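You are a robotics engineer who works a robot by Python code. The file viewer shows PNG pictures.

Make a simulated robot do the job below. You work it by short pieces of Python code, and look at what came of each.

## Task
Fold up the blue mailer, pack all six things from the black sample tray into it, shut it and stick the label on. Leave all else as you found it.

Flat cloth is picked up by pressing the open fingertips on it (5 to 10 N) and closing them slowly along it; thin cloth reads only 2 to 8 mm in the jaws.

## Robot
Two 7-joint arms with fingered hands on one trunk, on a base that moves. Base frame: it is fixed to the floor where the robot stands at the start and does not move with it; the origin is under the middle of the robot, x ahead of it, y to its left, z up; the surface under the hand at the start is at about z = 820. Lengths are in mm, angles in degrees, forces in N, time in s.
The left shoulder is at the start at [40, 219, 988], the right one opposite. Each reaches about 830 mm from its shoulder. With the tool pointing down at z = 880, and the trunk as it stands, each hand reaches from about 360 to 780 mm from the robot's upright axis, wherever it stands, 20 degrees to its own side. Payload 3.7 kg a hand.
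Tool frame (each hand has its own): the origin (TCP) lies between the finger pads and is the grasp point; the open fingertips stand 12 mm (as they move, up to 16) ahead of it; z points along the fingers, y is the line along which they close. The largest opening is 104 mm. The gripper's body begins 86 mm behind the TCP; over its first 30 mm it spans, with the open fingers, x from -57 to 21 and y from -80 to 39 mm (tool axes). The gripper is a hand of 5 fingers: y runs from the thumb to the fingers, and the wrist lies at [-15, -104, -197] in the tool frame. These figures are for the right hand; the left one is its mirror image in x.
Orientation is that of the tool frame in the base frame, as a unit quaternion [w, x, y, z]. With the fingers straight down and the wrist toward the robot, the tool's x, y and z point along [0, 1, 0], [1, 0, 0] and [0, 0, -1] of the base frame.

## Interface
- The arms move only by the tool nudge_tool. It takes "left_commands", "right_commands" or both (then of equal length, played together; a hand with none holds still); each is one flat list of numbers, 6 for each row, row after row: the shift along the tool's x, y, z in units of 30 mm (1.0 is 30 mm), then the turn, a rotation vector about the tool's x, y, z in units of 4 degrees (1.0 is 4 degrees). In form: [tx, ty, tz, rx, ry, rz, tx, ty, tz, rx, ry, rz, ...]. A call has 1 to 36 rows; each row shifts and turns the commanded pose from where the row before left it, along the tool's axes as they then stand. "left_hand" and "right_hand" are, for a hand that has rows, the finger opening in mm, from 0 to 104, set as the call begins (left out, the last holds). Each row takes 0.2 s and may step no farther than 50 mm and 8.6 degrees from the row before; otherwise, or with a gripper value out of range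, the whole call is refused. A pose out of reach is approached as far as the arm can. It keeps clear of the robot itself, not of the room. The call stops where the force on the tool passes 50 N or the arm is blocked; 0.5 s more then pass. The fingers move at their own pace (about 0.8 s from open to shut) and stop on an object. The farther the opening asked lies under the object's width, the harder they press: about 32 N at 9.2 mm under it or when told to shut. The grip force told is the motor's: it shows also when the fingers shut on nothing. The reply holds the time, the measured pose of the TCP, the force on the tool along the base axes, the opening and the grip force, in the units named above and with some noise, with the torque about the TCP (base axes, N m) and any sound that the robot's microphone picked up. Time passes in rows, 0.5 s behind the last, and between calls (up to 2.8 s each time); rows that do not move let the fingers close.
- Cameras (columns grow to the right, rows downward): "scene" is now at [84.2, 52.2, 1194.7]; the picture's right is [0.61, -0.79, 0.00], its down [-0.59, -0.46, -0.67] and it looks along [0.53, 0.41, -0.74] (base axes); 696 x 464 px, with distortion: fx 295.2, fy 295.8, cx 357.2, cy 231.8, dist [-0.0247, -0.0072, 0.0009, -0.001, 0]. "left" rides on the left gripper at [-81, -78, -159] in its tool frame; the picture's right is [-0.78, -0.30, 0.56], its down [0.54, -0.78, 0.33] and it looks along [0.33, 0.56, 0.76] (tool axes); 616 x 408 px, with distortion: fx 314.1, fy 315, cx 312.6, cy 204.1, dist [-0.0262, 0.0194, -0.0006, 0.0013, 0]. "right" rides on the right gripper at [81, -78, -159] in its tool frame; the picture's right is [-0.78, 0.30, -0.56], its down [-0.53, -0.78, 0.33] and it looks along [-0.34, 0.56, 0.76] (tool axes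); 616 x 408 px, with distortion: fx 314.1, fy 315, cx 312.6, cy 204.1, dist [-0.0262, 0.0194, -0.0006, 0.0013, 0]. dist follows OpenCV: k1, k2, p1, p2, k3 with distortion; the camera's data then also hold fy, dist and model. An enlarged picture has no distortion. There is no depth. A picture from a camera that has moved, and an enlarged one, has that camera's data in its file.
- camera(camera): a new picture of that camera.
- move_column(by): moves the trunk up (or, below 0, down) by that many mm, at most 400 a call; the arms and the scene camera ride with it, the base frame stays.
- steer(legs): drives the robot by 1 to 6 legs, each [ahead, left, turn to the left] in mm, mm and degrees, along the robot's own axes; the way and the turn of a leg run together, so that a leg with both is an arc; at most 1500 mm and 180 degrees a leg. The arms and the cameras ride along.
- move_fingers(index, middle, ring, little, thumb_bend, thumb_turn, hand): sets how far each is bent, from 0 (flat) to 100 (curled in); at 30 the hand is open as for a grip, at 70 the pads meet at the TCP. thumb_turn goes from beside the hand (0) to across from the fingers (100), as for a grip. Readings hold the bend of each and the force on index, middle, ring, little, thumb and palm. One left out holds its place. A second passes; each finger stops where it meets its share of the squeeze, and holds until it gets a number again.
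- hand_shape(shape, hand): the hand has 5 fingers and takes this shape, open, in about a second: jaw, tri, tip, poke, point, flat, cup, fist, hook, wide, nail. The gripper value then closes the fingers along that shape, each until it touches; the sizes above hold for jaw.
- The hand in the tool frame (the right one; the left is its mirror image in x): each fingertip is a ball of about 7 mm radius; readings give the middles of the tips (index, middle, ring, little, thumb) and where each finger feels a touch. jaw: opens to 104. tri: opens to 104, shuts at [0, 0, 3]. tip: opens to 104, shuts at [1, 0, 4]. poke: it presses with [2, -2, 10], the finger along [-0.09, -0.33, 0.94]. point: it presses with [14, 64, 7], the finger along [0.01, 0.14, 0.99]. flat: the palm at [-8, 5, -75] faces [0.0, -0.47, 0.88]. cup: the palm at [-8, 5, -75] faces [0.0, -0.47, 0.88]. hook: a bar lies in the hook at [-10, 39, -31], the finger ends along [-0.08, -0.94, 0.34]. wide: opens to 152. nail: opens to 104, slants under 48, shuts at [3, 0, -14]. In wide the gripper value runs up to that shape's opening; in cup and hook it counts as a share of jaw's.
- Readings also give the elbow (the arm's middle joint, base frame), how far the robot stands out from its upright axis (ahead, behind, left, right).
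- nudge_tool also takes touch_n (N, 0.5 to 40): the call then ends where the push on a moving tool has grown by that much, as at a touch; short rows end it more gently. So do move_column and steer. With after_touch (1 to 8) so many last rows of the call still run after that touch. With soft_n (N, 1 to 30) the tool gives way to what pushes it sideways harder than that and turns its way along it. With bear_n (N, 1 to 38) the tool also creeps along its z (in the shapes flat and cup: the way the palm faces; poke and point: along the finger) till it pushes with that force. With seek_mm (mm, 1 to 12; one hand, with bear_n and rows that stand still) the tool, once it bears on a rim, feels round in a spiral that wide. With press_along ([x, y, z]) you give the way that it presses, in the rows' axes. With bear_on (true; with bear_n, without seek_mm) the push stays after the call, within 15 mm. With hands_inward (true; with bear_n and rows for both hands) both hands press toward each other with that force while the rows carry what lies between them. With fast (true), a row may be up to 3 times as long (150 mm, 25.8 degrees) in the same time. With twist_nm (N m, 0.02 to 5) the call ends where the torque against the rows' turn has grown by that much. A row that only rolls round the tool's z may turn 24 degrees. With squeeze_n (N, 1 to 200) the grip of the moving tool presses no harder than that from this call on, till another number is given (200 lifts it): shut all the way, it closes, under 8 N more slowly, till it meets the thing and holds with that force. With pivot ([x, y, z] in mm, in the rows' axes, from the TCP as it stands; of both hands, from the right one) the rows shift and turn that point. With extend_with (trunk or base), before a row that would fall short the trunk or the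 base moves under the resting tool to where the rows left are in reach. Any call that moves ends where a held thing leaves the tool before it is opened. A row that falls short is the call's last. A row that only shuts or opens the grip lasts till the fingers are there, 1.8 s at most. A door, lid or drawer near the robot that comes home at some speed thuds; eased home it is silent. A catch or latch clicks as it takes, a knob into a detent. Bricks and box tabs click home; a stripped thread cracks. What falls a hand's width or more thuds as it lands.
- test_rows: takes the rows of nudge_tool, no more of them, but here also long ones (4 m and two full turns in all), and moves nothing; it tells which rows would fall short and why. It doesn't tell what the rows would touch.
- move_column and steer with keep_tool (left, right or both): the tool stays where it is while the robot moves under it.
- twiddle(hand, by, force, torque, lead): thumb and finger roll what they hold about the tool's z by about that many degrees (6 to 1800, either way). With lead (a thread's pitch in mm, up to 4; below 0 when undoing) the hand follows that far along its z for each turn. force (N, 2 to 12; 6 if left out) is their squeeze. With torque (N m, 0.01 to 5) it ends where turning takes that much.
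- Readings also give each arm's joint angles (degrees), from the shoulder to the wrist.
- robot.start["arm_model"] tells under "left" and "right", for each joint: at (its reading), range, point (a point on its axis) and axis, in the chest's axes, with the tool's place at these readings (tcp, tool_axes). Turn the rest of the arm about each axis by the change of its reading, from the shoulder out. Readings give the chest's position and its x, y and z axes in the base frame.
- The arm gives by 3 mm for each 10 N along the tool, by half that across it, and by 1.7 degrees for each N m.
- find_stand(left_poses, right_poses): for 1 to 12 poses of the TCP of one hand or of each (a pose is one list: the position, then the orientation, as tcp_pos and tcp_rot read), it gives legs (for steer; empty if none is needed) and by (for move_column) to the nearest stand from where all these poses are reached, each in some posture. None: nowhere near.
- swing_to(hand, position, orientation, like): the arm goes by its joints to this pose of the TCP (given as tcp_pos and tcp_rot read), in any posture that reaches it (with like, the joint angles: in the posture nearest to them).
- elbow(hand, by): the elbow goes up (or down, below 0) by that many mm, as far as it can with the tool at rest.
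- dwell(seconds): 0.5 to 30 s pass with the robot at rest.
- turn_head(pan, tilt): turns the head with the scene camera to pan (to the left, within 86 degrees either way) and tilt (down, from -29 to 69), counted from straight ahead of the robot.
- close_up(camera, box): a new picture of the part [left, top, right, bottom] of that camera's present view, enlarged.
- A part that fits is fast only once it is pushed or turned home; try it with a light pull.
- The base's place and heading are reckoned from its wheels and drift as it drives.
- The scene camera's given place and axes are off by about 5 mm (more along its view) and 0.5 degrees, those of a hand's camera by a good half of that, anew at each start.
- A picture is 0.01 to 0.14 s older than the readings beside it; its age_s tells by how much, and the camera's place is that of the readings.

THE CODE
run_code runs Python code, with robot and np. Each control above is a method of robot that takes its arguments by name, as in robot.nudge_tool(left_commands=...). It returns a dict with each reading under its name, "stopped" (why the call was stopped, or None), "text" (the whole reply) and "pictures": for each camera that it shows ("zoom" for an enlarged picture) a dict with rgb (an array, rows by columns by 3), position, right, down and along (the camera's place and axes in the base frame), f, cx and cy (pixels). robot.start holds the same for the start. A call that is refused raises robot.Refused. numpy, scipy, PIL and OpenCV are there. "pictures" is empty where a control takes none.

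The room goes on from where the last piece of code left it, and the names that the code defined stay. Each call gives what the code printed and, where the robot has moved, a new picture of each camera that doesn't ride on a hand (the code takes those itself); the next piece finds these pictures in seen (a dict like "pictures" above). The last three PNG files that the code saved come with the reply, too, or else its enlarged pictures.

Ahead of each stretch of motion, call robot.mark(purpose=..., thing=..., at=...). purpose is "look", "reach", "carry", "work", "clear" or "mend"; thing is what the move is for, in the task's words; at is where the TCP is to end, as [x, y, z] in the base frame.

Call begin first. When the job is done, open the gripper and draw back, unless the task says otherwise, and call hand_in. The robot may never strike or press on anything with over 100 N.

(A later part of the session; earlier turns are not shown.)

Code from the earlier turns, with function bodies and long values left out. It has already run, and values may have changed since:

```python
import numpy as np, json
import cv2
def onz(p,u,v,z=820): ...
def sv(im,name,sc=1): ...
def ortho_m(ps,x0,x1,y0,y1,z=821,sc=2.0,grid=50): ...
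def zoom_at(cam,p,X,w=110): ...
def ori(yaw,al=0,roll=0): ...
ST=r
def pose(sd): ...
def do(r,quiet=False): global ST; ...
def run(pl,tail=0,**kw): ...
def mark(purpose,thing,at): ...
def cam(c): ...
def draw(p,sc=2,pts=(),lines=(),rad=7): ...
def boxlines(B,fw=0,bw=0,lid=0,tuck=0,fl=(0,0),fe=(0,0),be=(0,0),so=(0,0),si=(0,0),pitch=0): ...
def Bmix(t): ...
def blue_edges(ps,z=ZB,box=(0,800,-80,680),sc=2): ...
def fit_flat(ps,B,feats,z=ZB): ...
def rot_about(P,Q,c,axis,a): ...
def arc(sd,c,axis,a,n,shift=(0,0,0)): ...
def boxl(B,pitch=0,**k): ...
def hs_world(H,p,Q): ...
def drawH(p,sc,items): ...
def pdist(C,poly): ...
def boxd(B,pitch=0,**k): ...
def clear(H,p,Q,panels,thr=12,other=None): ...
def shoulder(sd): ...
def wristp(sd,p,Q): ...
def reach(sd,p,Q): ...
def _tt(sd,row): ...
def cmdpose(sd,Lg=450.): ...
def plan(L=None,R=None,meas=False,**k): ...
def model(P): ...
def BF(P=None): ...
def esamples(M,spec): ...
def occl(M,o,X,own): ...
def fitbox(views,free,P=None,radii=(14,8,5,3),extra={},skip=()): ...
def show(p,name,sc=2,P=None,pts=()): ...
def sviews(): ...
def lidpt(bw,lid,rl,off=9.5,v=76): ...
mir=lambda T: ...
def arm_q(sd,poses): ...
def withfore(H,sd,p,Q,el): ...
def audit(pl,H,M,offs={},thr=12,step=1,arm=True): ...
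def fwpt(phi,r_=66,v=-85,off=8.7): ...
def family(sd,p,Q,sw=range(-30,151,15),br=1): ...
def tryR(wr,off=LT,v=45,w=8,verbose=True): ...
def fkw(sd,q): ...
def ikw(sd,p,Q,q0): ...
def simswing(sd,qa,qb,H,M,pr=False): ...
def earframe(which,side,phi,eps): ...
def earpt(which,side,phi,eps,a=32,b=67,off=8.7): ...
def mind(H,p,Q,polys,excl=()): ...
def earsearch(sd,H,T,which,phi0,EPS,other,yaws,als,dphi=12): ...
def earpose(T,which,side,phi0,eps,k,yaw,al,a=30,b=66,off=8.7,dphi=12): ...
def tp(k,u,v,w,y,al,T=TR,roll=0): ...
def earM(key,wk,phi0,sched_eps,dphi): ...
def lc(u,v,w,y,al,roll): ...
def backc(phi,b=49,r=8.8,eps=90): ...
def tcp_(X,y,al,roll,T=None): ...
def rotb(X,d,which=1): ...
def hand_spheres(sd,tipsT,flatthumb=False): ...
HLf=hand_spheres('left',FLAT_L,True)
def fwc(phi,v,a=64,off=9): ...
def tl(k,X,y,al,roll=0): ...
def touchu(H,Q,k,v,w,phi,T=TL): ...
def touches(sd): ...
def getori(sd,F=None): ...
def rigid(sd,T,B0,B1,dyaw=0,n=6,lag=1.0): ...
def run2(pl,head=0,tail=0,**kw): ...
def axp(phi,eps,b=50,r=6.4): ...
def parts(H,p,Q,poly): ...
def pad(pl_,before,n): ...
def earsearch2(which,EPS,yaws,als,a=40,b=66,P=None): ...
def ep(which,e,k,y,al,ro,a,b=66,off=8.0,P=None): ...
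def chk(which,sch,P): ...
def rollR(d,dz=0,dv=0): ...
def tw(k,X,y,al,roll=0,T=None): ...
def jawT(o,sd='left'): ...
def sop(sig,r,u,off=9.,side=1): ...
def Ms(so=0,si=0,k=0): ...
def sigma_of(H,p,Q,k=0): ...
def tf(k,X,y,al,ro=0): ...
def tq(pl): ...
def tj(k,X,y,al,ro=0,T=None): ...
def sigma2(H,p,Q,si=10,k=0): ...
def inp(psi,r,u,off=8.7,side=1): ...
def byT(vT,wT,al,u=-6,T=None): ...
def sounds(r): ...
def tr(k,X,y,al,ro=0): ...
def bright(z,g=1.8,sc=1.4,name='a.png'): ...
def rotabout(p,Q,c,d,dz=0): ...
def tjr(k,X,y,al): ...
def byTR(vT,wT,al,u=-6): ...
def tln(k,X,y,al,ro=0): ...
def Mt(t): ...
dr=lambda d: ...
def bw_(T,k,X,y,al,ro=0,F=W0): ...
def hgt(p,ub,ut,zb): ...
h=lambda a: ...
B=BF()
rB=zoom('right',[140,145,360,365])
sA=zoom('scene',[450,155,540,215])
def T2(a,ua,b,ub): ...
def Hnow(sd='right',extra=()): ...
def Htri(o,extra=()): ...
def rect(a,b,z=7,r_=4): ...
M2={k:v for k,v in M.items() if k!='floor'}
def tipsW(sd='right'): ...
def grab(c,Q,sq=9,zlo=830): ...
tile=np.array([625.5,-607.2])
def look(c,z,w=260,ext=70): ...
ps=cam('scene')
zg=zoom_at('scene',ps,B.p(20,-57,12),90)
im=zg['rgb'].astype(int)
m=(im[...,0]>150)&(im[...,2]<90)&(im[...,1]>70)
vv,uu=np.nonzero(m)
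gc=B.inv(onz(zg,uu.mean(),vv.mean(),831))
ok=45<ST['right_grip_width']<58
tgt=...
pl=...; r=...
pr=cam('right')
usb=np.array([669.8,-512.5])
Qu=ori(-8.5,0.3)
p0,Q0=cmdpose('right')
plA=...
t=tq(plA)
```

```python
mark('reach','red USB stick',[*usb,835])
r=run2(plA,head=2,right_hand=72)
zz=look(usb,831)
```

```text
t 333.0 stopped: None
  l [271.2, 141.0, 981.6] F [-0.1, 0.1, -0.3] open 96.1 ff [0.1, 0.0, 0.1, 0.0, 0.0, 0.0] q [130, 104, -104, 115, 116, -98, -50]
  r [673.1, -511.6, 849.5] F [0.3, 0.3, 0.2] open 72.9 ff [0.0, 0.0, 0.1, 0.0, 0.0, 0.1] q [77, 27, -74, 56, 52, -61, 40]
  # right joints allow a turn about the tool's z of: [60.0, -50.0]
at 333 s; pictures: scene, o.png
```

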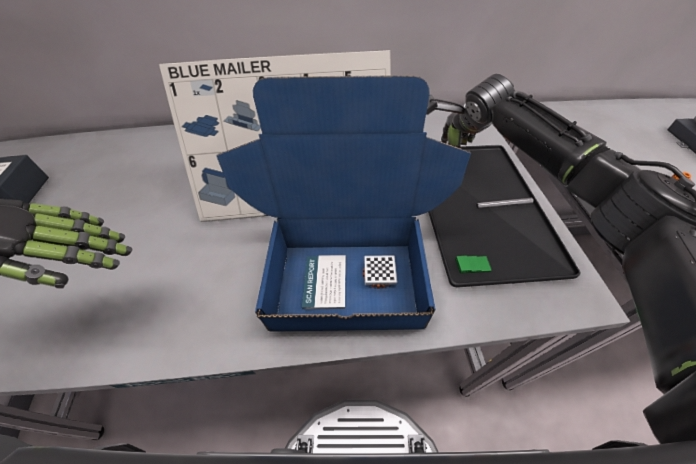

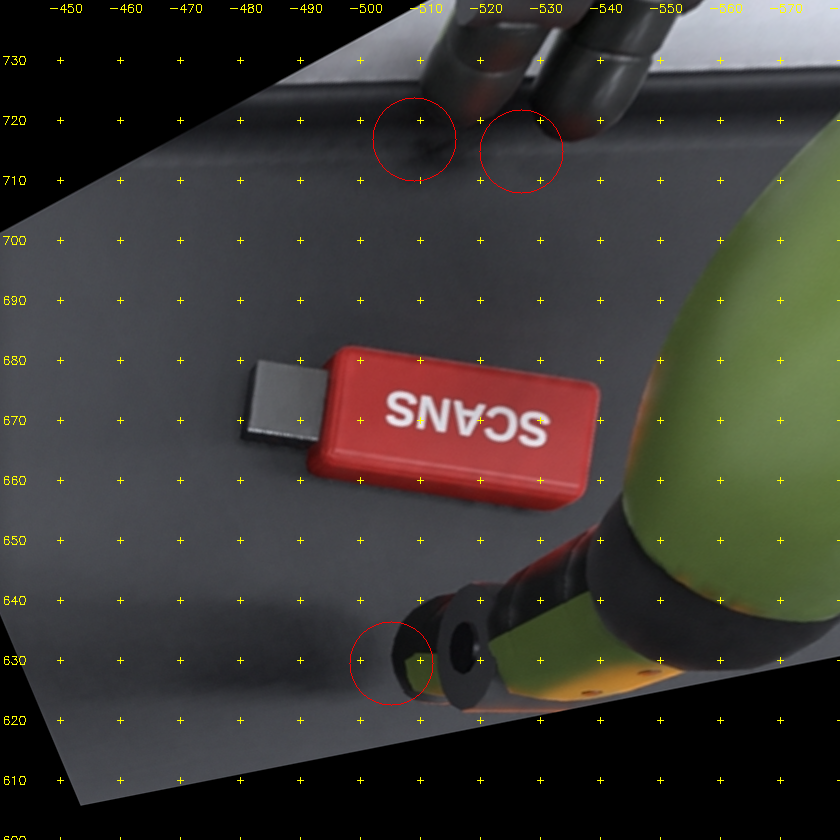

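```python
def grab(c,Q,sq=9,zlo=830,o=None,zmid=843):
    pl=plan(R=[(np.r_[c,zmid],Q),(np.r_[c,zlo],Q)],v=4,ease=False)
    r=run2(pl,head=1 if o else 0,touch_n=1.5,**({'right_hand':o} if o else {}))
    r=do(robot.nudge_tool(right_commands=[0.]*6*3,right_hand=0,squeeze_n=sq,bear_n=2))
    print(ST['right_fingertips'],ST.get('right_touch'));return r
r=grab(np.array([670,-515.]),ori(-8.5,0.3),sq=8,o=36,zmid=847)
T=np.array(ST['right_fingertips']);oy=(T[0,1]+T[1,1])/4+T[4,1]/2;print('offset',oy)
tgt=np.array([21,-58-oy]);p0,Q0=cmdpose('right')
pl=plan(R=[(p0+[0,0,22],Q0),(p0+[-45,-10,55],ori(-2)),(B.p(150,-305,90),B.r(24)),(B.p(45,-280,108),B.r(48)),(B.p(14,-190,124),B.r(67)),(B.p(13,-90,122),B.r(83)),(B.p(*tgt,85),B.r(89)),(B.p(*tgt,41),B.r(90))],v=42,w=7.5)
audit(pl,{'right':Htri(36,rect(66,20)),'left':HLf},M2,thr=18);print(tq(pl))
pr=cam('right');z=zoom_at('right',pr,p0,260);sv(z['rgb'],'r.png',2)
```

```text
t 335.7 stopped: stopped in row 7 (right hand): the force on the tool changed by as much as was asked; the commanded pose now lies on the row's line, as far along as the tool got
  l [271.5, 140.9, 981.4] F [-0.6, 0.1, -0.6] open 96.1 ff [0.0, 0.0, 0.1, 0.0, 0.1, 0.0] q [130, 104, -104, 115, 117, -98, -50]
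  r [671.4, -515.7, 837.0] F [0.3, 0.4, 0.9] open 35.1 ff [0.0, 0.1, 0.0, 0.1, 0.5, 0.0] q [77, 27, -76, 57, 53, -59, 40]
  # right joints allow a turn about the tool's z of: [60.0, -50.0]
  # stopped in row 7 (right hand): the force on the tool changed by as much as was asked; the commanded pose now lies on the row's line, as far along as the tool got
t 338.1 stopped: None
  l [271.2, 141.1, 981.4] F [0.6, 1.4, -1.0] open 96.1 ff [0.0, 0.0, 0.0, 0.1, 0.0, 0.0] q [130, 104, -104, 115, 117, -98, -50]
  r [670.4, -514.5, 834.8] F [-0.8, 0.5, 2.7] open 18.1 ff [4.1, 3.3, 0.0, 0.0, 9.9, 0.0] q [76, 28, -76, 57, 53, -59, 40]
  # right joints allow a turn about the tool's z of: [60.0, -50.0]
[[8.4, 14.2, 4.1], [-7.6, 15.1, 3.1], [-24.4, -5.3, -63.2], [-36.2, -7.3, -68.9], [0.0, -16.4, 1.9]] [[8.2, 8.9, 3.7], [-9.2, 10.5, 2.9], None, None, [1.2, -12.9, 5.1]]
offset -0.875
0  r [ 336 -253   34] r552  |
1  r [ 315 -259   60] r530  |
2  r [ 275 -269   73] r494  |
3  r [ 235 -284   80] r461  |
4  r [ 195 -297   84] r430  |
5  r [ 153 -305   90] r401  |
6  r [ 115 -303   95] r376  |
7  r [  77 -295  101] r350  |
8  r [  48 -283  107] r333  |
9  r [  31 -259  114] r323  |
10  r [  18 -219  122] r313  |
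11  r [  14 -177  124] r314  |
12  r [  13 -134  123] r323  |
13  r [ 13 -92 122] r338  |
14  r [ 20 -60  96] r358  |
15  r [ 21 -57  60] r364 lid:palm 16 |
16  r [ 21 -57  41] r367 lid:palm 14; fl1:wrist 15 |
right [ 72.  40. -77. 114.  91. -62. -21.]
every row is in reach
at 338 s; pictures: scene, r.png
```

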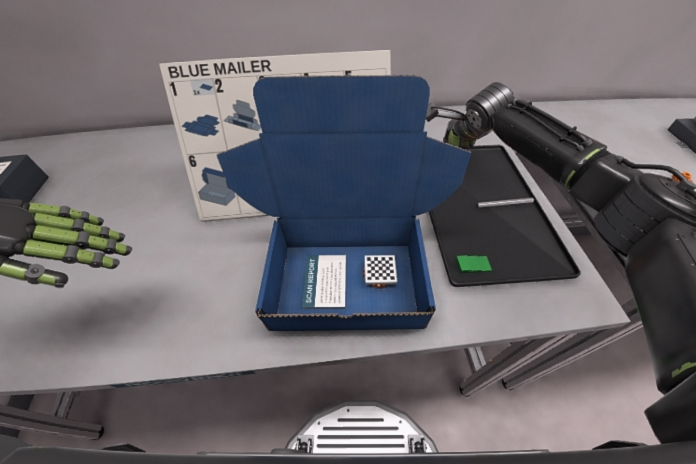

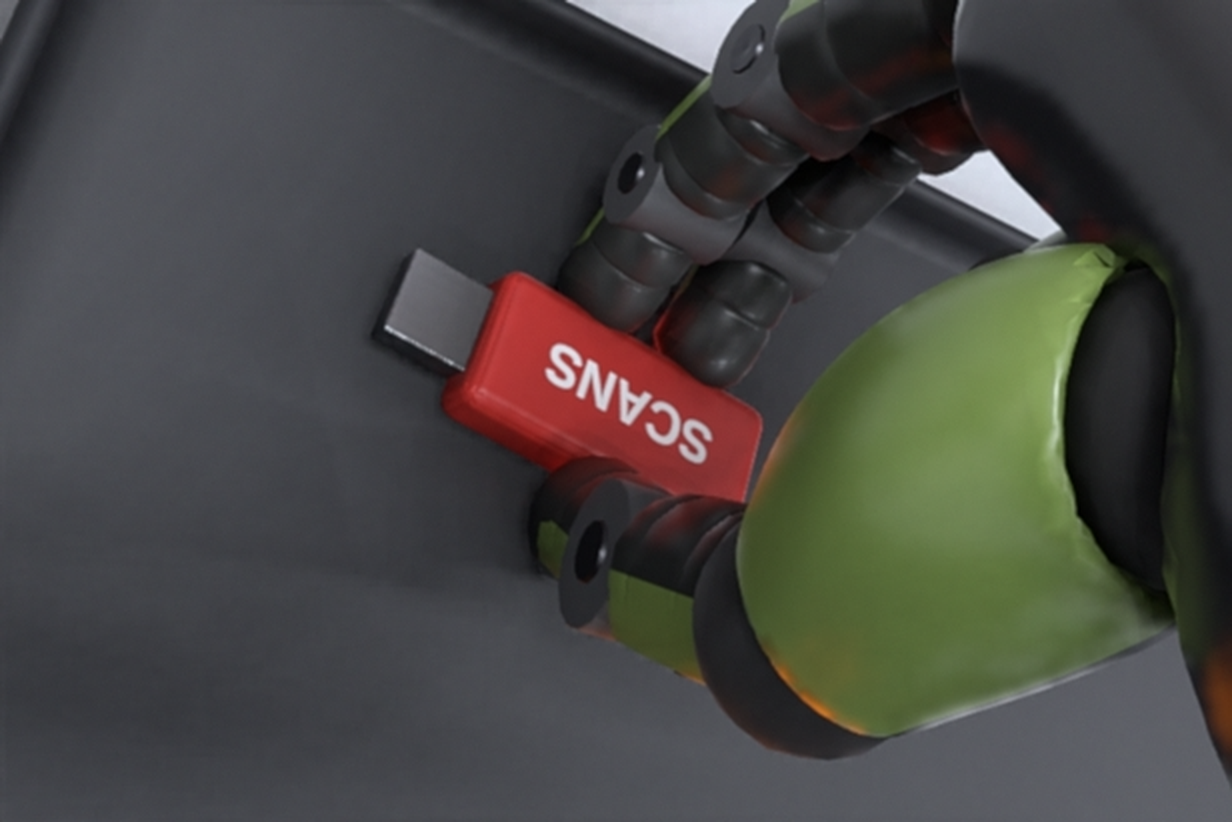

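```python
mark('carry','red USB stick',B.p(*tgt,32))
r=run(pl)
if not r['stopped']:
    pl=plan(R=[(B.p(*tgt,25),B.r(90))],v=2.5,ease=False);r=run(pl,touch_n=1.5)
print(B.inv(pose('right')[0]),touches('right'))
pr=cam('right');sv(pr['rgb'],'r.png',2)
e=np.array([onz(sA,*h(u),833.5) for u in((408,757),(423,782),(1246,677),(1265,705))]);print(np.round(e,1),e.mean(0),np.degrees(np.arctan2((e[2]+e[3]-e[0]-e[1])[0],-(e[2]+e[3]-e[0]-e[1])[1])))
print([np.round(onz(rB,*h(u),833.5),1) for u in((573,37),(565,51),(962,270))])
rod=np.array([e.mean(0)[0],e.mean(0)[1]+1]);Qr=ori(4.2,0.3)
p0,Q0=cmdpose('right')
plA=plan(R=[(p0+[0,0,22],Q0),(B.p(18,-58,92),B.r(88)),(B.p(12,-90,120),B.r(82)),(B.p(14,-190,122),B.r(63)),(B.p(45,-285,106),B.r(40)),(np.r_[rod+[-50,14],892],ori(14)),(np.r_[rod,868],Qr),(np.r_[rod,850],Qr)],v=42,w=7.5)
audit(plA,{'right':Htri(32),'left':HLf},M2,thr=22);t=tq(plA);print(t)
```

```text
t 341.9 stopped: None
  l [271.0, 141.1, 981.5] F [0.6, 1.1, 0.3] open 96.1 ff [0.1, 0.0, 0.0, 0.0, 0.1, 0.0] q [130, 104, -104, 115, 117, -98, -50]
  r [360.1, -309.1, 860.7] F [0.1, 0.0, -0.7] open 15.9 ff [3.5, 2.9, 0.0, 0.0, 6.3, 0.0] q [71, 39, -76, 114, 90, -63, -22]
  # right joints allow a turn about the tool's z of: [160.0, -170.0]
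t 343.2 stopped: stopped in row 4 (right hand): the force on the tool changed by as much as was asked; the commanded pose now lies on the row's line, as far along as the tool got
  l [271.0, 141.1, 981.5] F [0.2, -0.2, 1.0] open 96.1 ff [0.1, 0.0, 0.0, 0.1, 0.0, 0.1] q [130, 104, -104, 115, 117, -98, -50]
  r [359.1, -313.1, 856.1] F [-0.2, 0.4, 0.3] open 16.1 ff [3.9, 2.9, 0.1, 0.0, 6.6, 0.0] q [70, 40, -76, 114, 89, -62, -22]
  # right joints allow a turn about the tool's z of: [160.0, -170.0]
  # stopped in row 4 (right hand): the force on the tool changed by as much as was asked; the commanded pose now lies on the row's line, as far along as the tool got
[ 20.6733823  -59.05893108  36.1       ] [[12.7, -49.9, 31.9], [29.5, -49.7, 32.4], None, None, [20.0, -70.8, 33.1]]
[[ 521.5 -545.5  833.5]
 [ 516.4 -546.2  833.5]
 [ 532.3 -674.8  833.5]
 [ 526.5 -675.2  833.5]] [ 524.15566724 -610.41910065  833.5       ] 4.6169069540270185
[array([ 519.6, -543.5,  833.5]), array([ 514.6, -543.6,  833.5]), array([ 525.5, -673.2,  833.5])]
0  r [ 21 -57  54] r366 lid:palm 15; fl1:wrist 19 |
1  r [ 18 -58  89] r359 lid:palm 21 |
2  r [ 12 -83 118] r340  |
3  r [  12 -119  121] r324  |
4  r [  13 -159  122] r312  |
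5  r [  14 -196  122] r305  |
6  r [  21 -229  119] r305  |
7  r [  32 -261  113] r312  |
8  r [  46 -286  106] r320  |
9  r [  68 -306   97] r336  |
10  r [ 100 -322   87] r360  |
11  r [ 133 -335   76] r385  |
12  r [ 169 -345   64] r414  |
13  r [ 194 -351   48] r434  |
14  r [ 194 -351   30] r436 table:middle 18 |
right [ 69.  62. -73.  97.  62. -57.  32.]
every row is in reach
at 343 s; pictures: scene, r.png
```

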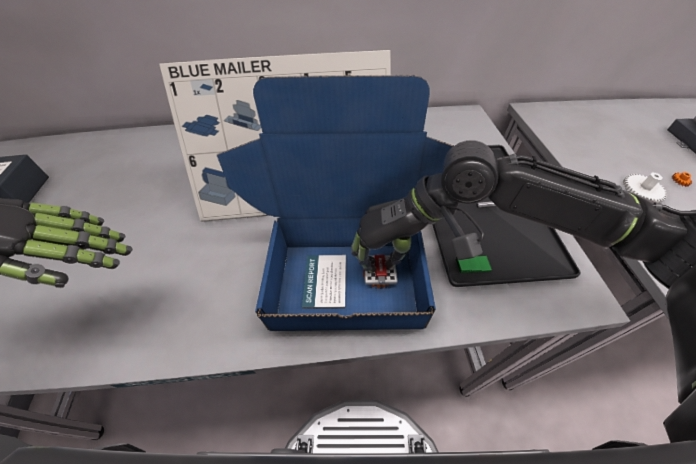

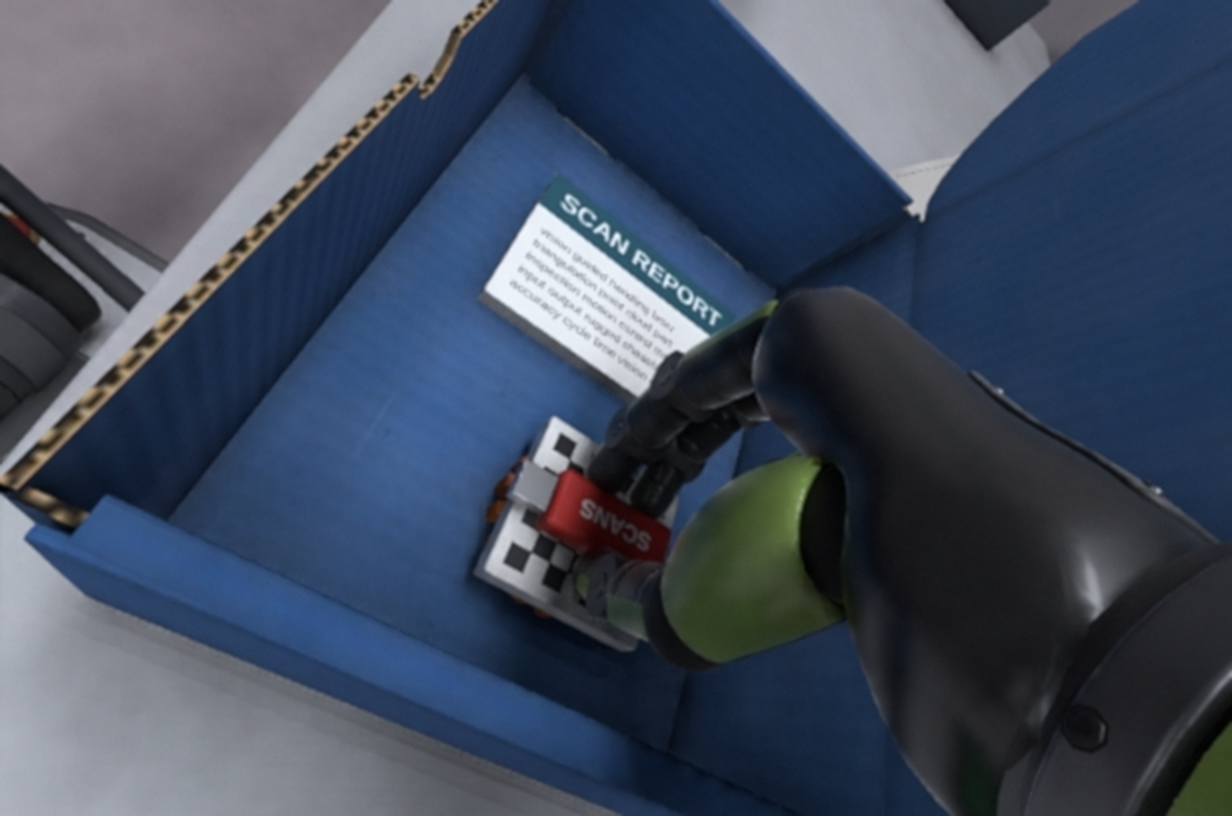

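```python
mark('reach','hex rod',[*rod,835])
r=run2(plA,head=2,right_hand=32)
zz=look(rod,833.5,w=330,ext=80)
```

```text
t 347.8 stopped: None
  l [269.5, 140.1, 981.0] F [-0.3, 0.5, 0.5] open 96.1 ff [0.0, 0.0, 0.1, 0.1, 0.0, 0.0] q [129, 104, -104, 115, 116, -98, -50]
  r [522.5, -611.1, 851.4] F [-0.1, 0.1, 0.4] open 33.1 ff [0.1, 0.0, 0.1, 0.0, 0.0, 0.0] q [67, 62, -71, 96, 62, -57, 31]
  # right joints allow a turn about the tool's z of: [160.0, -110.0]
at 348 s; pictures: scene, o.png
```

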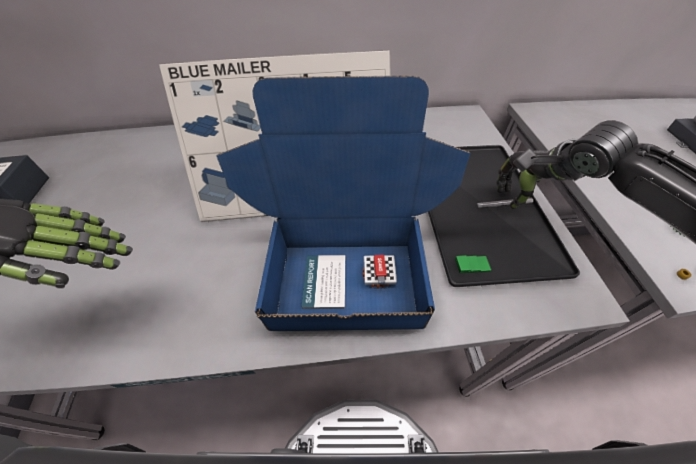

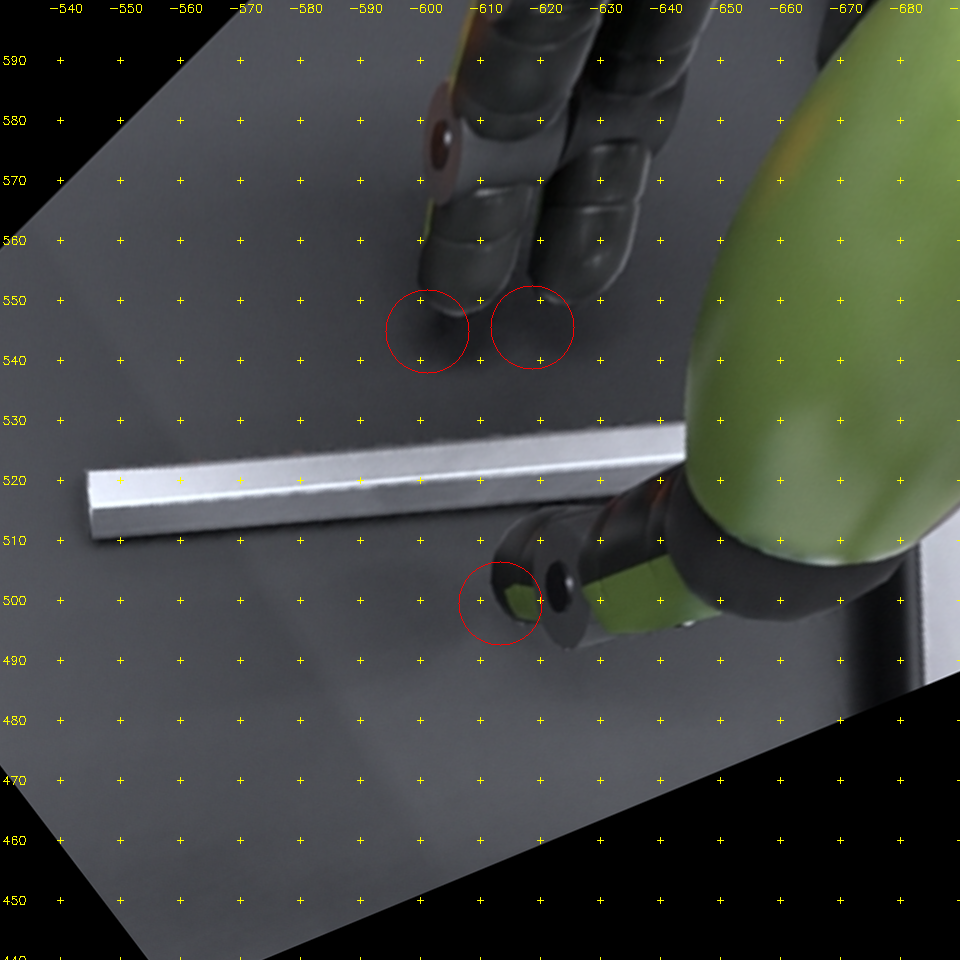

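```python
r=grab(np.array([523.8,-609.5]),ori(4.5,0.3),sq=11)
mark('carry','hex rod',B.p(10,62,24))
p0,Q0=cmdpose('right');r=run(plan(R=[(p0+[0,1,26],Q0)],v=10))
print(ST['right_fingertips'],ST.get('right_touch'))
p0,Q0=cmdpose('right')
pl=plan(R=[(p0+[-30,8,28],ori(12)),(B.p(45,-290,108),B.r(36)),(B.p(10,-195,126),B.r(58)),(B.p(4,-80,126),B.r(80,2)),(B.p(6,35,118),B.r(89,5)),(B.p(10,60,80),B.r(90,5)),(B.p(10,61,32),B.r(90,5))],v=42,w=7.5)
audit(pl,{'right':Htri(22,[((x,0,6),6) for x in np.linspace(-59,59,12)]),'left':HLf},M2,thr=18);print(tq(pl))
pr=cam('right');z=zoom_at('right',pr,p0,360);sv(z['rgb'],'r.png',2)
ps=cam('scene');z=zoom_at('scene',ps,p0,110);sv(z['rgb'],'z.png',2)
```

```text
t 349.5 stopped: stopped in row 6 (right hand): the force on the tool changed by as much as was asked; the commanded pose now lies on the row's line, as far along as the tool got
  l [269.6, 140.1, 981.0] F [0.2, 1.2, -0.2] open 96.1 ff [0.1, 0.1, 0.0, 0.0, 0.0, 0.0] q [129, 104, -104, 115, 116, -98, -50]
  r [523.8, -608.7, 836.4] F [-1.2, -0.4, 0.9] open 32.5 ff [0.1, 0.1, 0.0, 0.0, 0.1, 0.1] q [66, 62, -71, 96, 60, -56, 32]
  # right joints allow a turn about the tool's z of: [160.0, -110.0]
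  # stopped in row 6 (right hand): the force on the tool changed by as much as was asked; the commanded pose now lies on the row's line, as far along as the tool got
t 351.8 stopped: None
  l [269.3, 140.3, 981.0] F [-0.2, 0.2, 0.6] open 96.1 ff [0.1, 0.1, 0.0, 0.1, 0.1, 0.1] q [129, 104, -104, 115, 116, -98, -50]
  r [522.5, -609.2, 837.2] F [-0.3, -0.5, 2.9] open 3.5 ff [2.6, 2.7, 0.1, 0.0, 5.2, 0.0] q [66, 62, -71, 96, 60, -56, 32]
  # right joints allow a turn about the tool's z of: [160.0, -110.0]
[[8.3, 8.6, 3.6], [-7.7, 7.9, 4.0], [-24.5, -5.7, -59.5], [-36.5, -7.1, -65.9], [0.3, -11.8, 2.9]] [[9.0, 2.7, 7.1], [-8.0, 2.7, 6.9], None, None, [0.2, -6.9, 6.0]]
t 352.9 stopped: stopped in row 3 (right hand): the held thing left the tool; the commanded pose is now the measured one
  l [269.7, 140.0, 981.0] F [-0.5, -0.2, 0.2] open 96.1 ff [0.1, 0.0, 0.0, 0.1, 0.1, 0.0] q [129, 104, -104, 115, 116, -98, -50]
  r [523.5, -609.9, 849.6] F [0.1, 0.1, 0.2] open 0.3 ff [0.0, 0.1, 0.0, 0.0, 0.0, 0.0] q [67, 62, -70, 97, 61, -58, 31]
  # right joints allow a turn about the tool's z of: [160.0, -110.0]
  # stopped in row 3 (right hand): the held thing left the tool; the commanded pose is now the measured one
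[[9.3, 3.2, 4.4], [-8.7, 4.7, 4.0], [-25.2, -7.2, -55.1], [-35.7, -7.8, -62.6], [0.0, -8.0, 2.6]] None
0  r [ 180 -348   43] r425  |
1  r [ 153 -341   63] r404  |
2  r [ 118 -330   80] r375  |
3  r [  81 -316   94] r345  |
4  r [  49 -295  106] r319  |
5  r [  32 -269  115] r307  |
6  r [  19 -236  122] r297  |
7  r [  11 -201  126] r295  |
8  r [   8 -164  126] r299  |
9  r [   6 -125  126] r309  |
10  r [  4 -87 126] r323  |
11  r [  4 -46 125] r336  |
12  r [  4  -5 123] r353  |
13  r [  6  36 118] r375  |
14  r [10 59 85] r390 bw:thing 14; lid:thing 14 |
15  r [10 61 51] r393 bw:thing 11; be0:middle 17; so0:middle 16; si0:middle 10 |
16  r [10 61 32] r396 bw:thing 10; be0:middle 13; so0:middle 16; si0:middle 9 |
right [ 69.  22. -79. 107.  79. -57. -10.]
every row is in reach
at 353 s; pictures: scene, r.png, z.png
```

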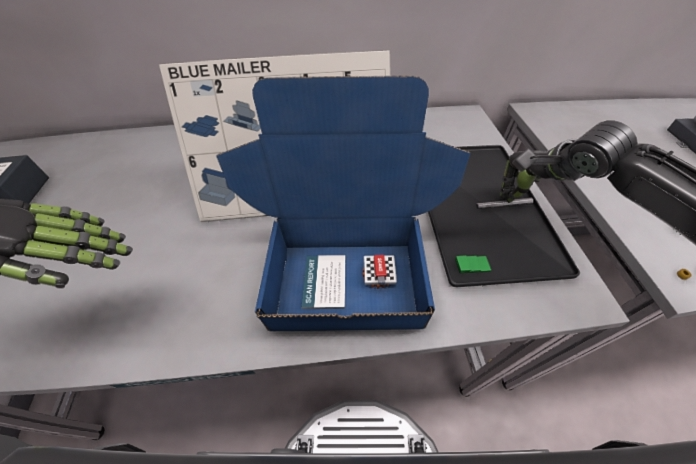

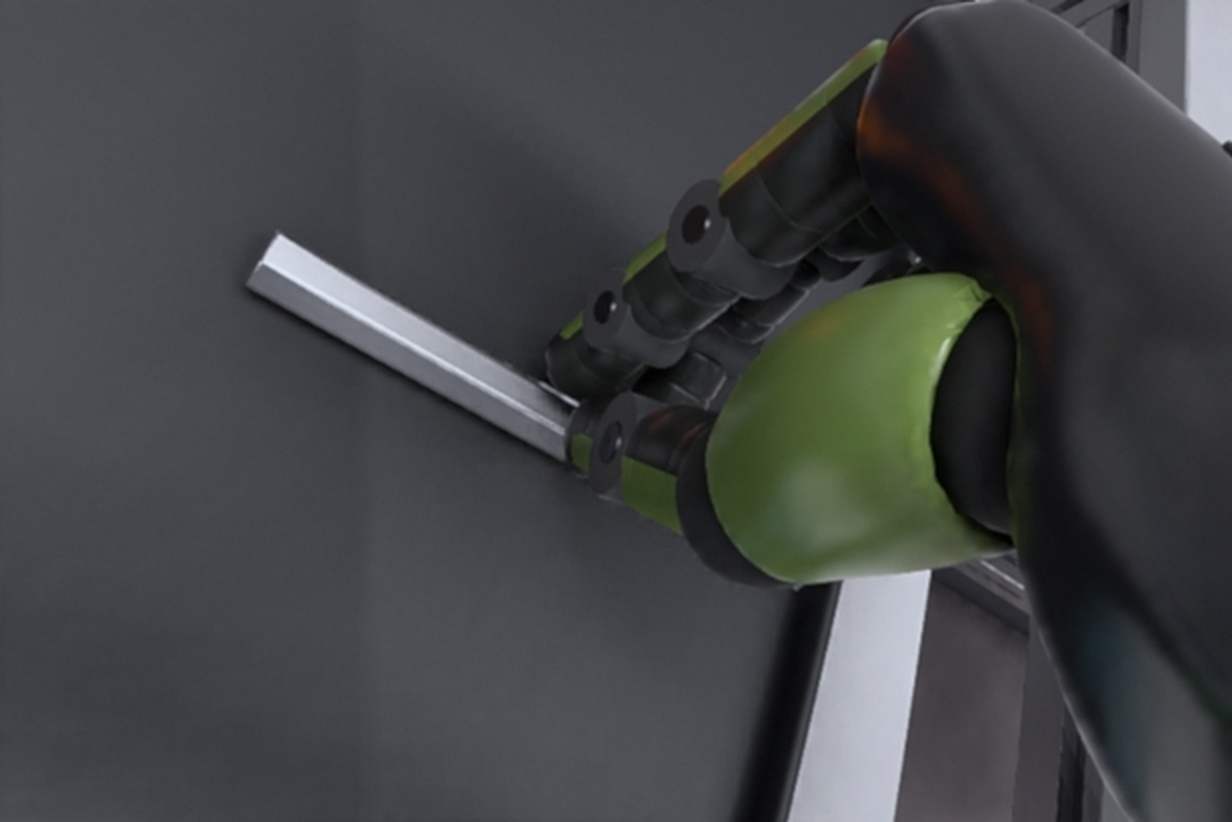

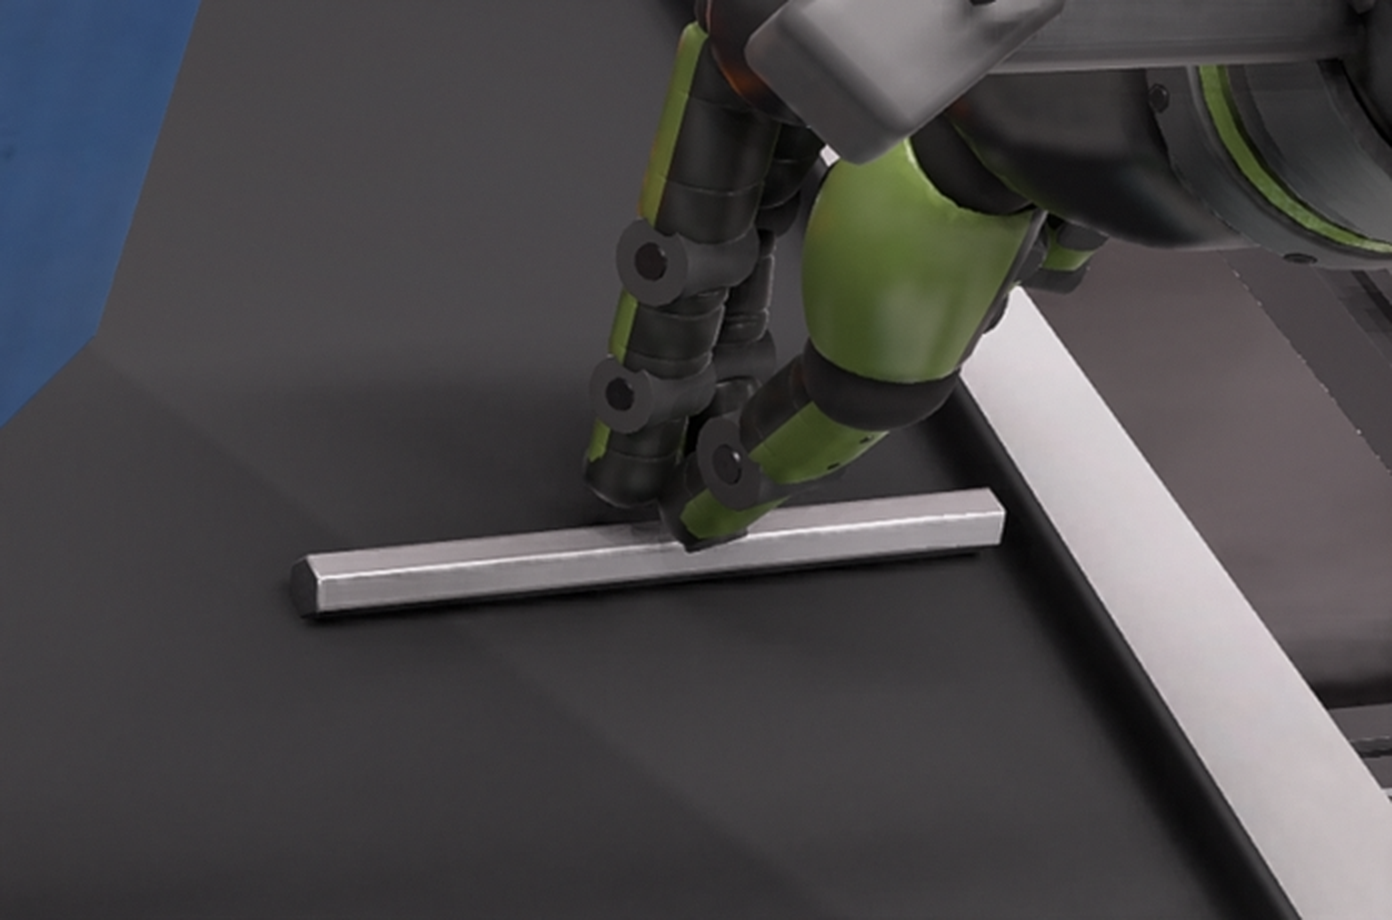

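```python
mark('mend','hex rod',[523.8,-609.5,826])
r=do(robot.hand_shape(shape='nail',hand='right'));print(ST['right_fingertips'])
Qr=ori(4.5,0);rc=np.array([523.6,-609.6])
pl=plan(R=[(np.r_[rc,848]-Qr@np.array([3.,0,0]),Qr)],v=4,nmin=3);r=run(pl,right_hand=23);print(ST['right_fingertips'],np.round(tipsW(),1))
zz=look(rod,833.5,w=330,ext=80)
```

```text
t 353.8 stopped: None
  l [269.6, 140.1, 981.0] F [0.0, 0.3, -1.0] open 96.1 ff [0.0, 0.0, 0.0, 0.0, 0.0, 0.0] q [129, 104, -104, 115, 116, -98, -50]
  r [523.5, -609.6, 849.7] F [-0.1, -0.8, -0.3] open 95.2 ff [0.1, 0.0, 0.0, 0.0, 0.0, 0.0] q [67, 62, -70, 97, 61, -58, 31]
[[1.8, 54.6, 3.7], [-8.8, -5.2, -46.1], [-24.9, -6.6, -55.6], [-37.0, -7.8, -62.4], [0.3, -56.6, 1.7]]
t 355.1 stopped: None
  l [269.6, 140.1, 981.0] F [0.1, -0.1, -0.5] open 96.1 ff [0.1, 0.1, 0.0, 0.0, 0.0, 0.0] q [129, 104, -104, 115, 116, -98, -50]
  r [523.9, -611.2, 848.5] F [-0.7, 0.0, 0.5] open 35.7 ff [0.1, 0.0, 0.0, 0.1, 0.0, 0.1] q [67, 62, -70, 96, 61, -57, 30]
  # right joints allow a turn about the tool's z of: [160.0, -110.0]
[[2.3, 22.1, -14.1], [-9.0, -4.0, -46.9], [-24.9, -6.6, -55.6], [-37.0, -7.8, -62.4], [1.2, -23.8, -14.7]] [[ 545.7 -607.2  862.7]
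 [ 520.4 -620.4  895.4]
 [ 519.  -636.5  904.1]
 [ 518.7 -648.6  910.9]
 [ 500.  -611.8  863.1]]
at 356 s; pictures: scene, o.png
```

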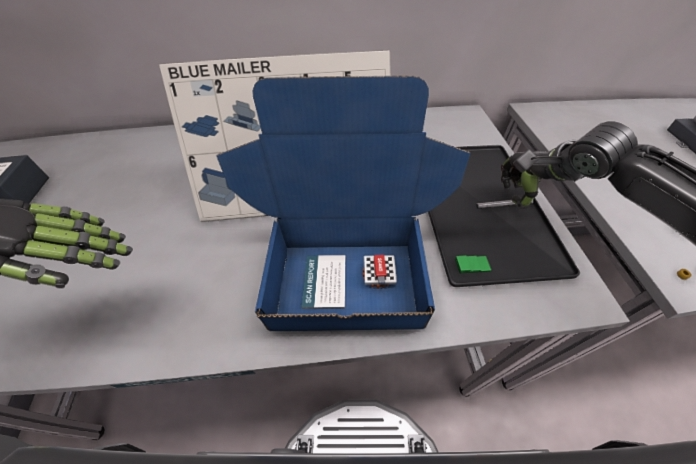

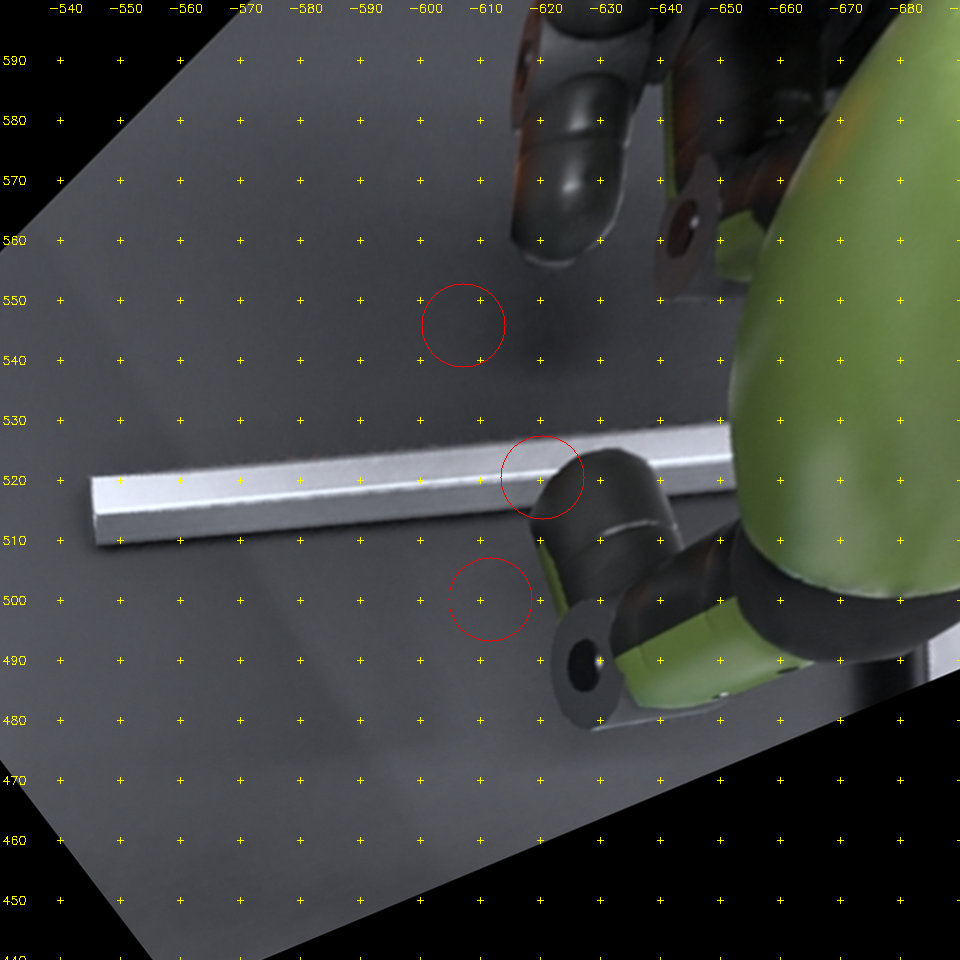

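```python
rc=np.array([523.2,-610.0]);off=Qr@np.array([2.3,-0.5,0])
pl=plan(R=[(np.r_[rc,826]-off,Qr)],v=12,ease=False);r=run(pl)
pl=plan(R=[(np.r_[rc,810]-off,Qr)],v=2.5,ease=False);r=run(pl,touch_n=2.5);print(ST['right_fingertips'],ST.get('right_touch'))
r=do(robot.nudge_tool(right_commands=[0.]*6*4,right_hand=0,squeeze_n=6,bear_n=3));print(ST['right_fingertips'],ST.get('right_touch'))
pr=cam('right');z=zoom_at('right',pr,np.r_[rc,828],200);sv(z['rgb'],'r.png',2)
ps=cam('scene');z=zoom_at('scene',ps,np.r_[rc,838],80);sv(z['rgb'],'z.png',2)
```

```text
t 356.4 stopped: None
  l [269.7, 140.1, 981.0] F [-0.3, -0.4, -0.1] open 96.1 ff [0.0, 0.1, 0.1, 0.1, 0.0, 0.0] q [129, 104, -104, 115, 116, -98, -50]
  r [523.7, -613.5, 824.3] F [-0.4, 0.3, 0.2] open 22.9 ff [0.1, 0.1, 0.0, 0.1, 0.0, 0.1] q [64, 62, -70, 95, 60, -54, 31]
  # right joints allow a turn about the tool's z of: [160.0, -100.0]
t 358.1 stopped: stopped in row 6 (right hand): the force on the tool changed by as much as was asked; the commanded pose now lies on the row's line, as far along as the tool got
  l [269.6, 140.2, 980.9] F [0.2, 0.2, -1.1] open 96.1 ff [0.0, 0.0, 0.0, 0.0, 0.1, 0.1] q [129, 104, -104, 115, 116, -98, -50]
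  r [526.1, -613.0, 818.0] F [0.2, 0.6, 1.4] open 23.0 ff [1.3, 0.1, 0.0, 0.1, 0.0, 0.1] q [63, 61, -71, 94, 59, -53, 31]
  # right joints allow a turn about the tool's z of: [160.0, -100.0]
  # stopped in row 6 (right hand): the force on the tool changed by as much as was asked; the commanded pose now lies on the row's line, as far along as the tool got
[[2.8, 19.3, -14.3], [-9.0, -4.0, -46.9], [-24.9, -6.6, -55.6], [-37.0, -7.8, -62.4], [2.0, -19.2, -14.8]] [[6.3, 15.6, -7.2], None, None, None, None]
t 359.9 stopped: None
  l [269.4, 140.3, 981.0] F [0.5, -0.3, -1.0] open 96.1 ff [0.1, 0.0, 0.1, 0.1, 0.1, 0.0] q [129, 104, -104, 115, 116, -98, -50]
  r [524.3, -612.9, 816.3] F [0.6, 0.4, 2.8] open 8.2 ff [5.3, 0.1, 0.1, 0.0, 3.8, 0.0] q [63, 61, -71, 94, 59, -53, 31]
  # right joints allow a turn about the tool's z of: [160.0, -100.0]
[[4.0, 10.1, -14.4], [-8.0, -4.6, -54.9], [-25.6, -7.6, -61.6], [-35.2, -7.8, -67.2], [3.6, -13.0, -15.2]] [[4.4, 6.2, -10.5], None, None, None, [3.2, -7.1, -13.0]]
at 360 s; pictures: scene, r.png, z.png
```

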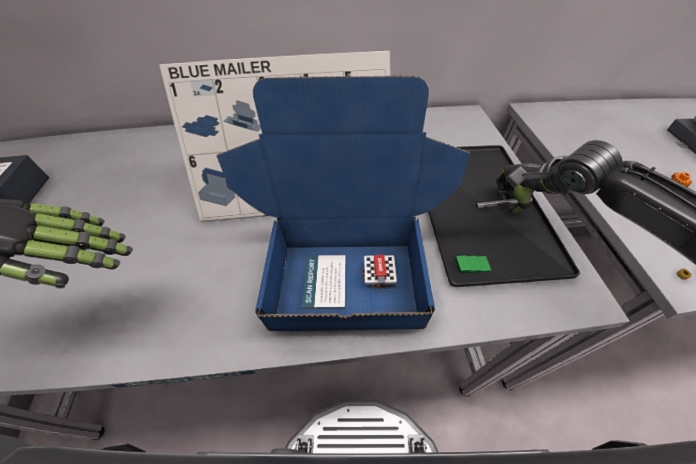

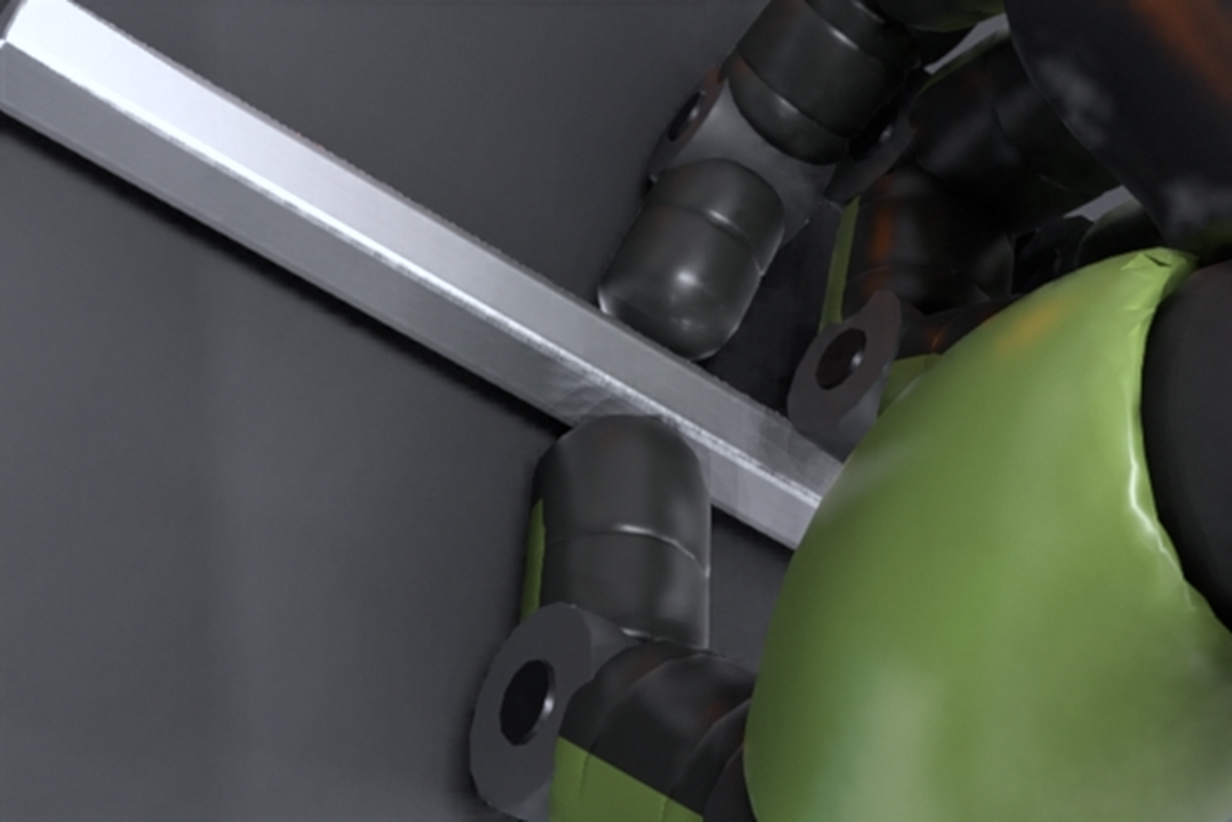

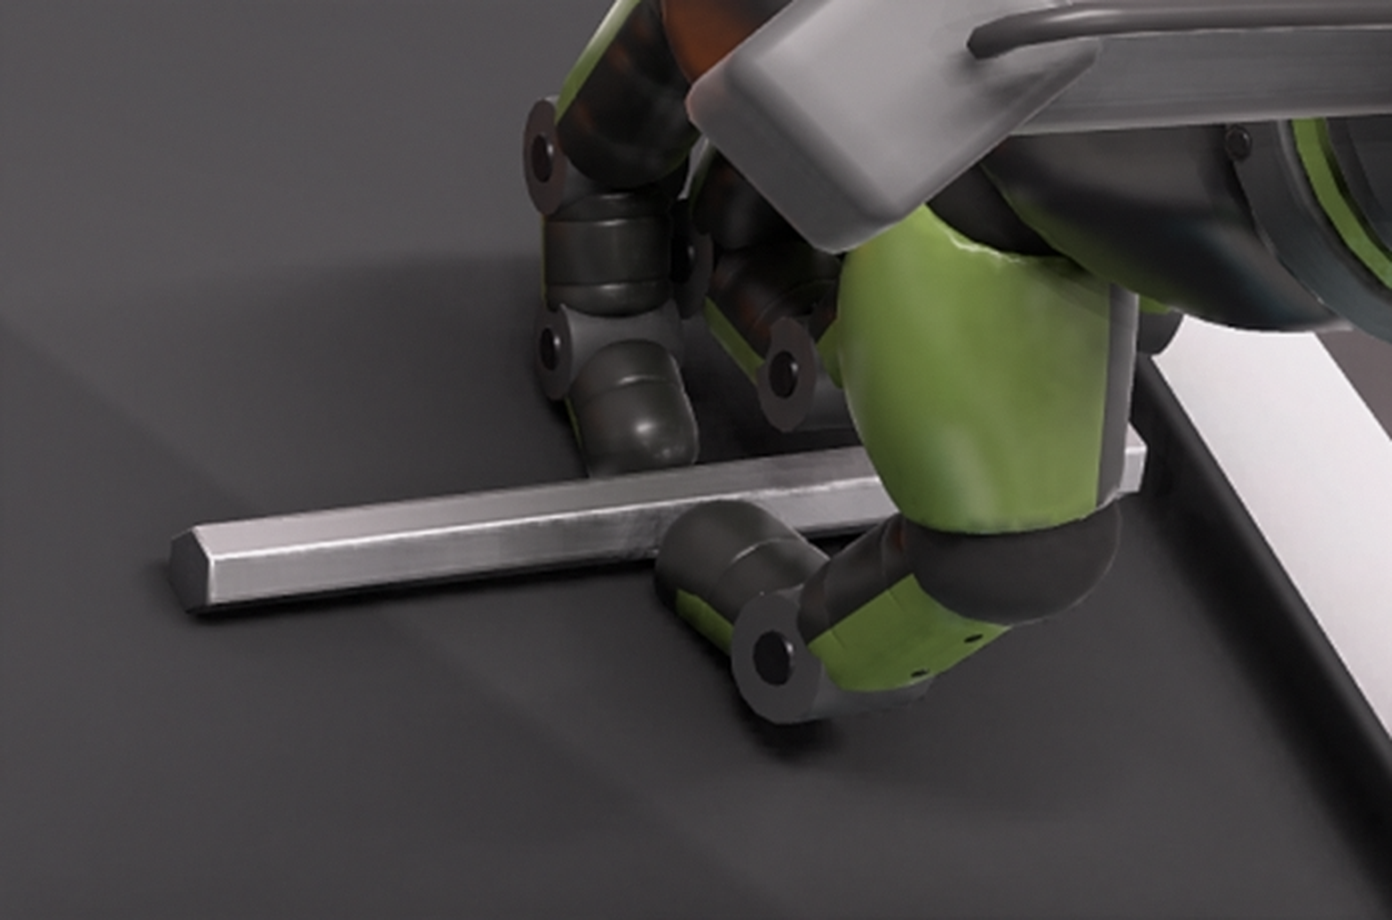

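```python
mark('carry','hex rod',B.p(10,58,5))
p0,Q0=cmdpose('right');r=run(plan(R=[(p0+[0,0,24],Q0)],v=8,ease=False),squeeze_n=8)
print(ST['right_fingertips'],ST.get('right_touch'))
p0,Q0=cmdpose('right')
pr=cam('right');z=zoom_at('right',pr,p0+[0,0,12],300);sv(z['rgb'],'r.png',2)
ps=cam('scene');z=zoom_at('scene',ps,p0+[0,0,15],90);sv(z['rgb'],'z.png',2)
```

```text
t 361.8 stopped: None
  l [269.6, 140.1, 981.0] F [0.0, -0.1, 0.6] open 96.1 ff [0.0, 0.0, 0.0, 0.0, 0.1, 0.0] q [129, 104, -104, 115, 116, -98, -50]
  r [524.1, -612.3, 837.6] F [0.3, -0.7, -0.2] open 5.2 ff [6.4, 0.0, 0.0, 0.0, 6.8, 0.0] q [65, 62, -69, 96, 60, -56, 31]
  # right joints allow a turn about the tool's z of: [160.0, -110.0]
[[3.9, 8.8, -13.2], [-7.9, -2.1, -58.6], [-25.9, -4.3, -64.9], [-37.6, -4.5, -70.1], [2.7, -12.4, -15.2]] [[0.2, 3.9, -9.1], None, None, None, [2.4, -5.3, -9.7]]
at 362 s; pictures: scene, r.png, z.png
```

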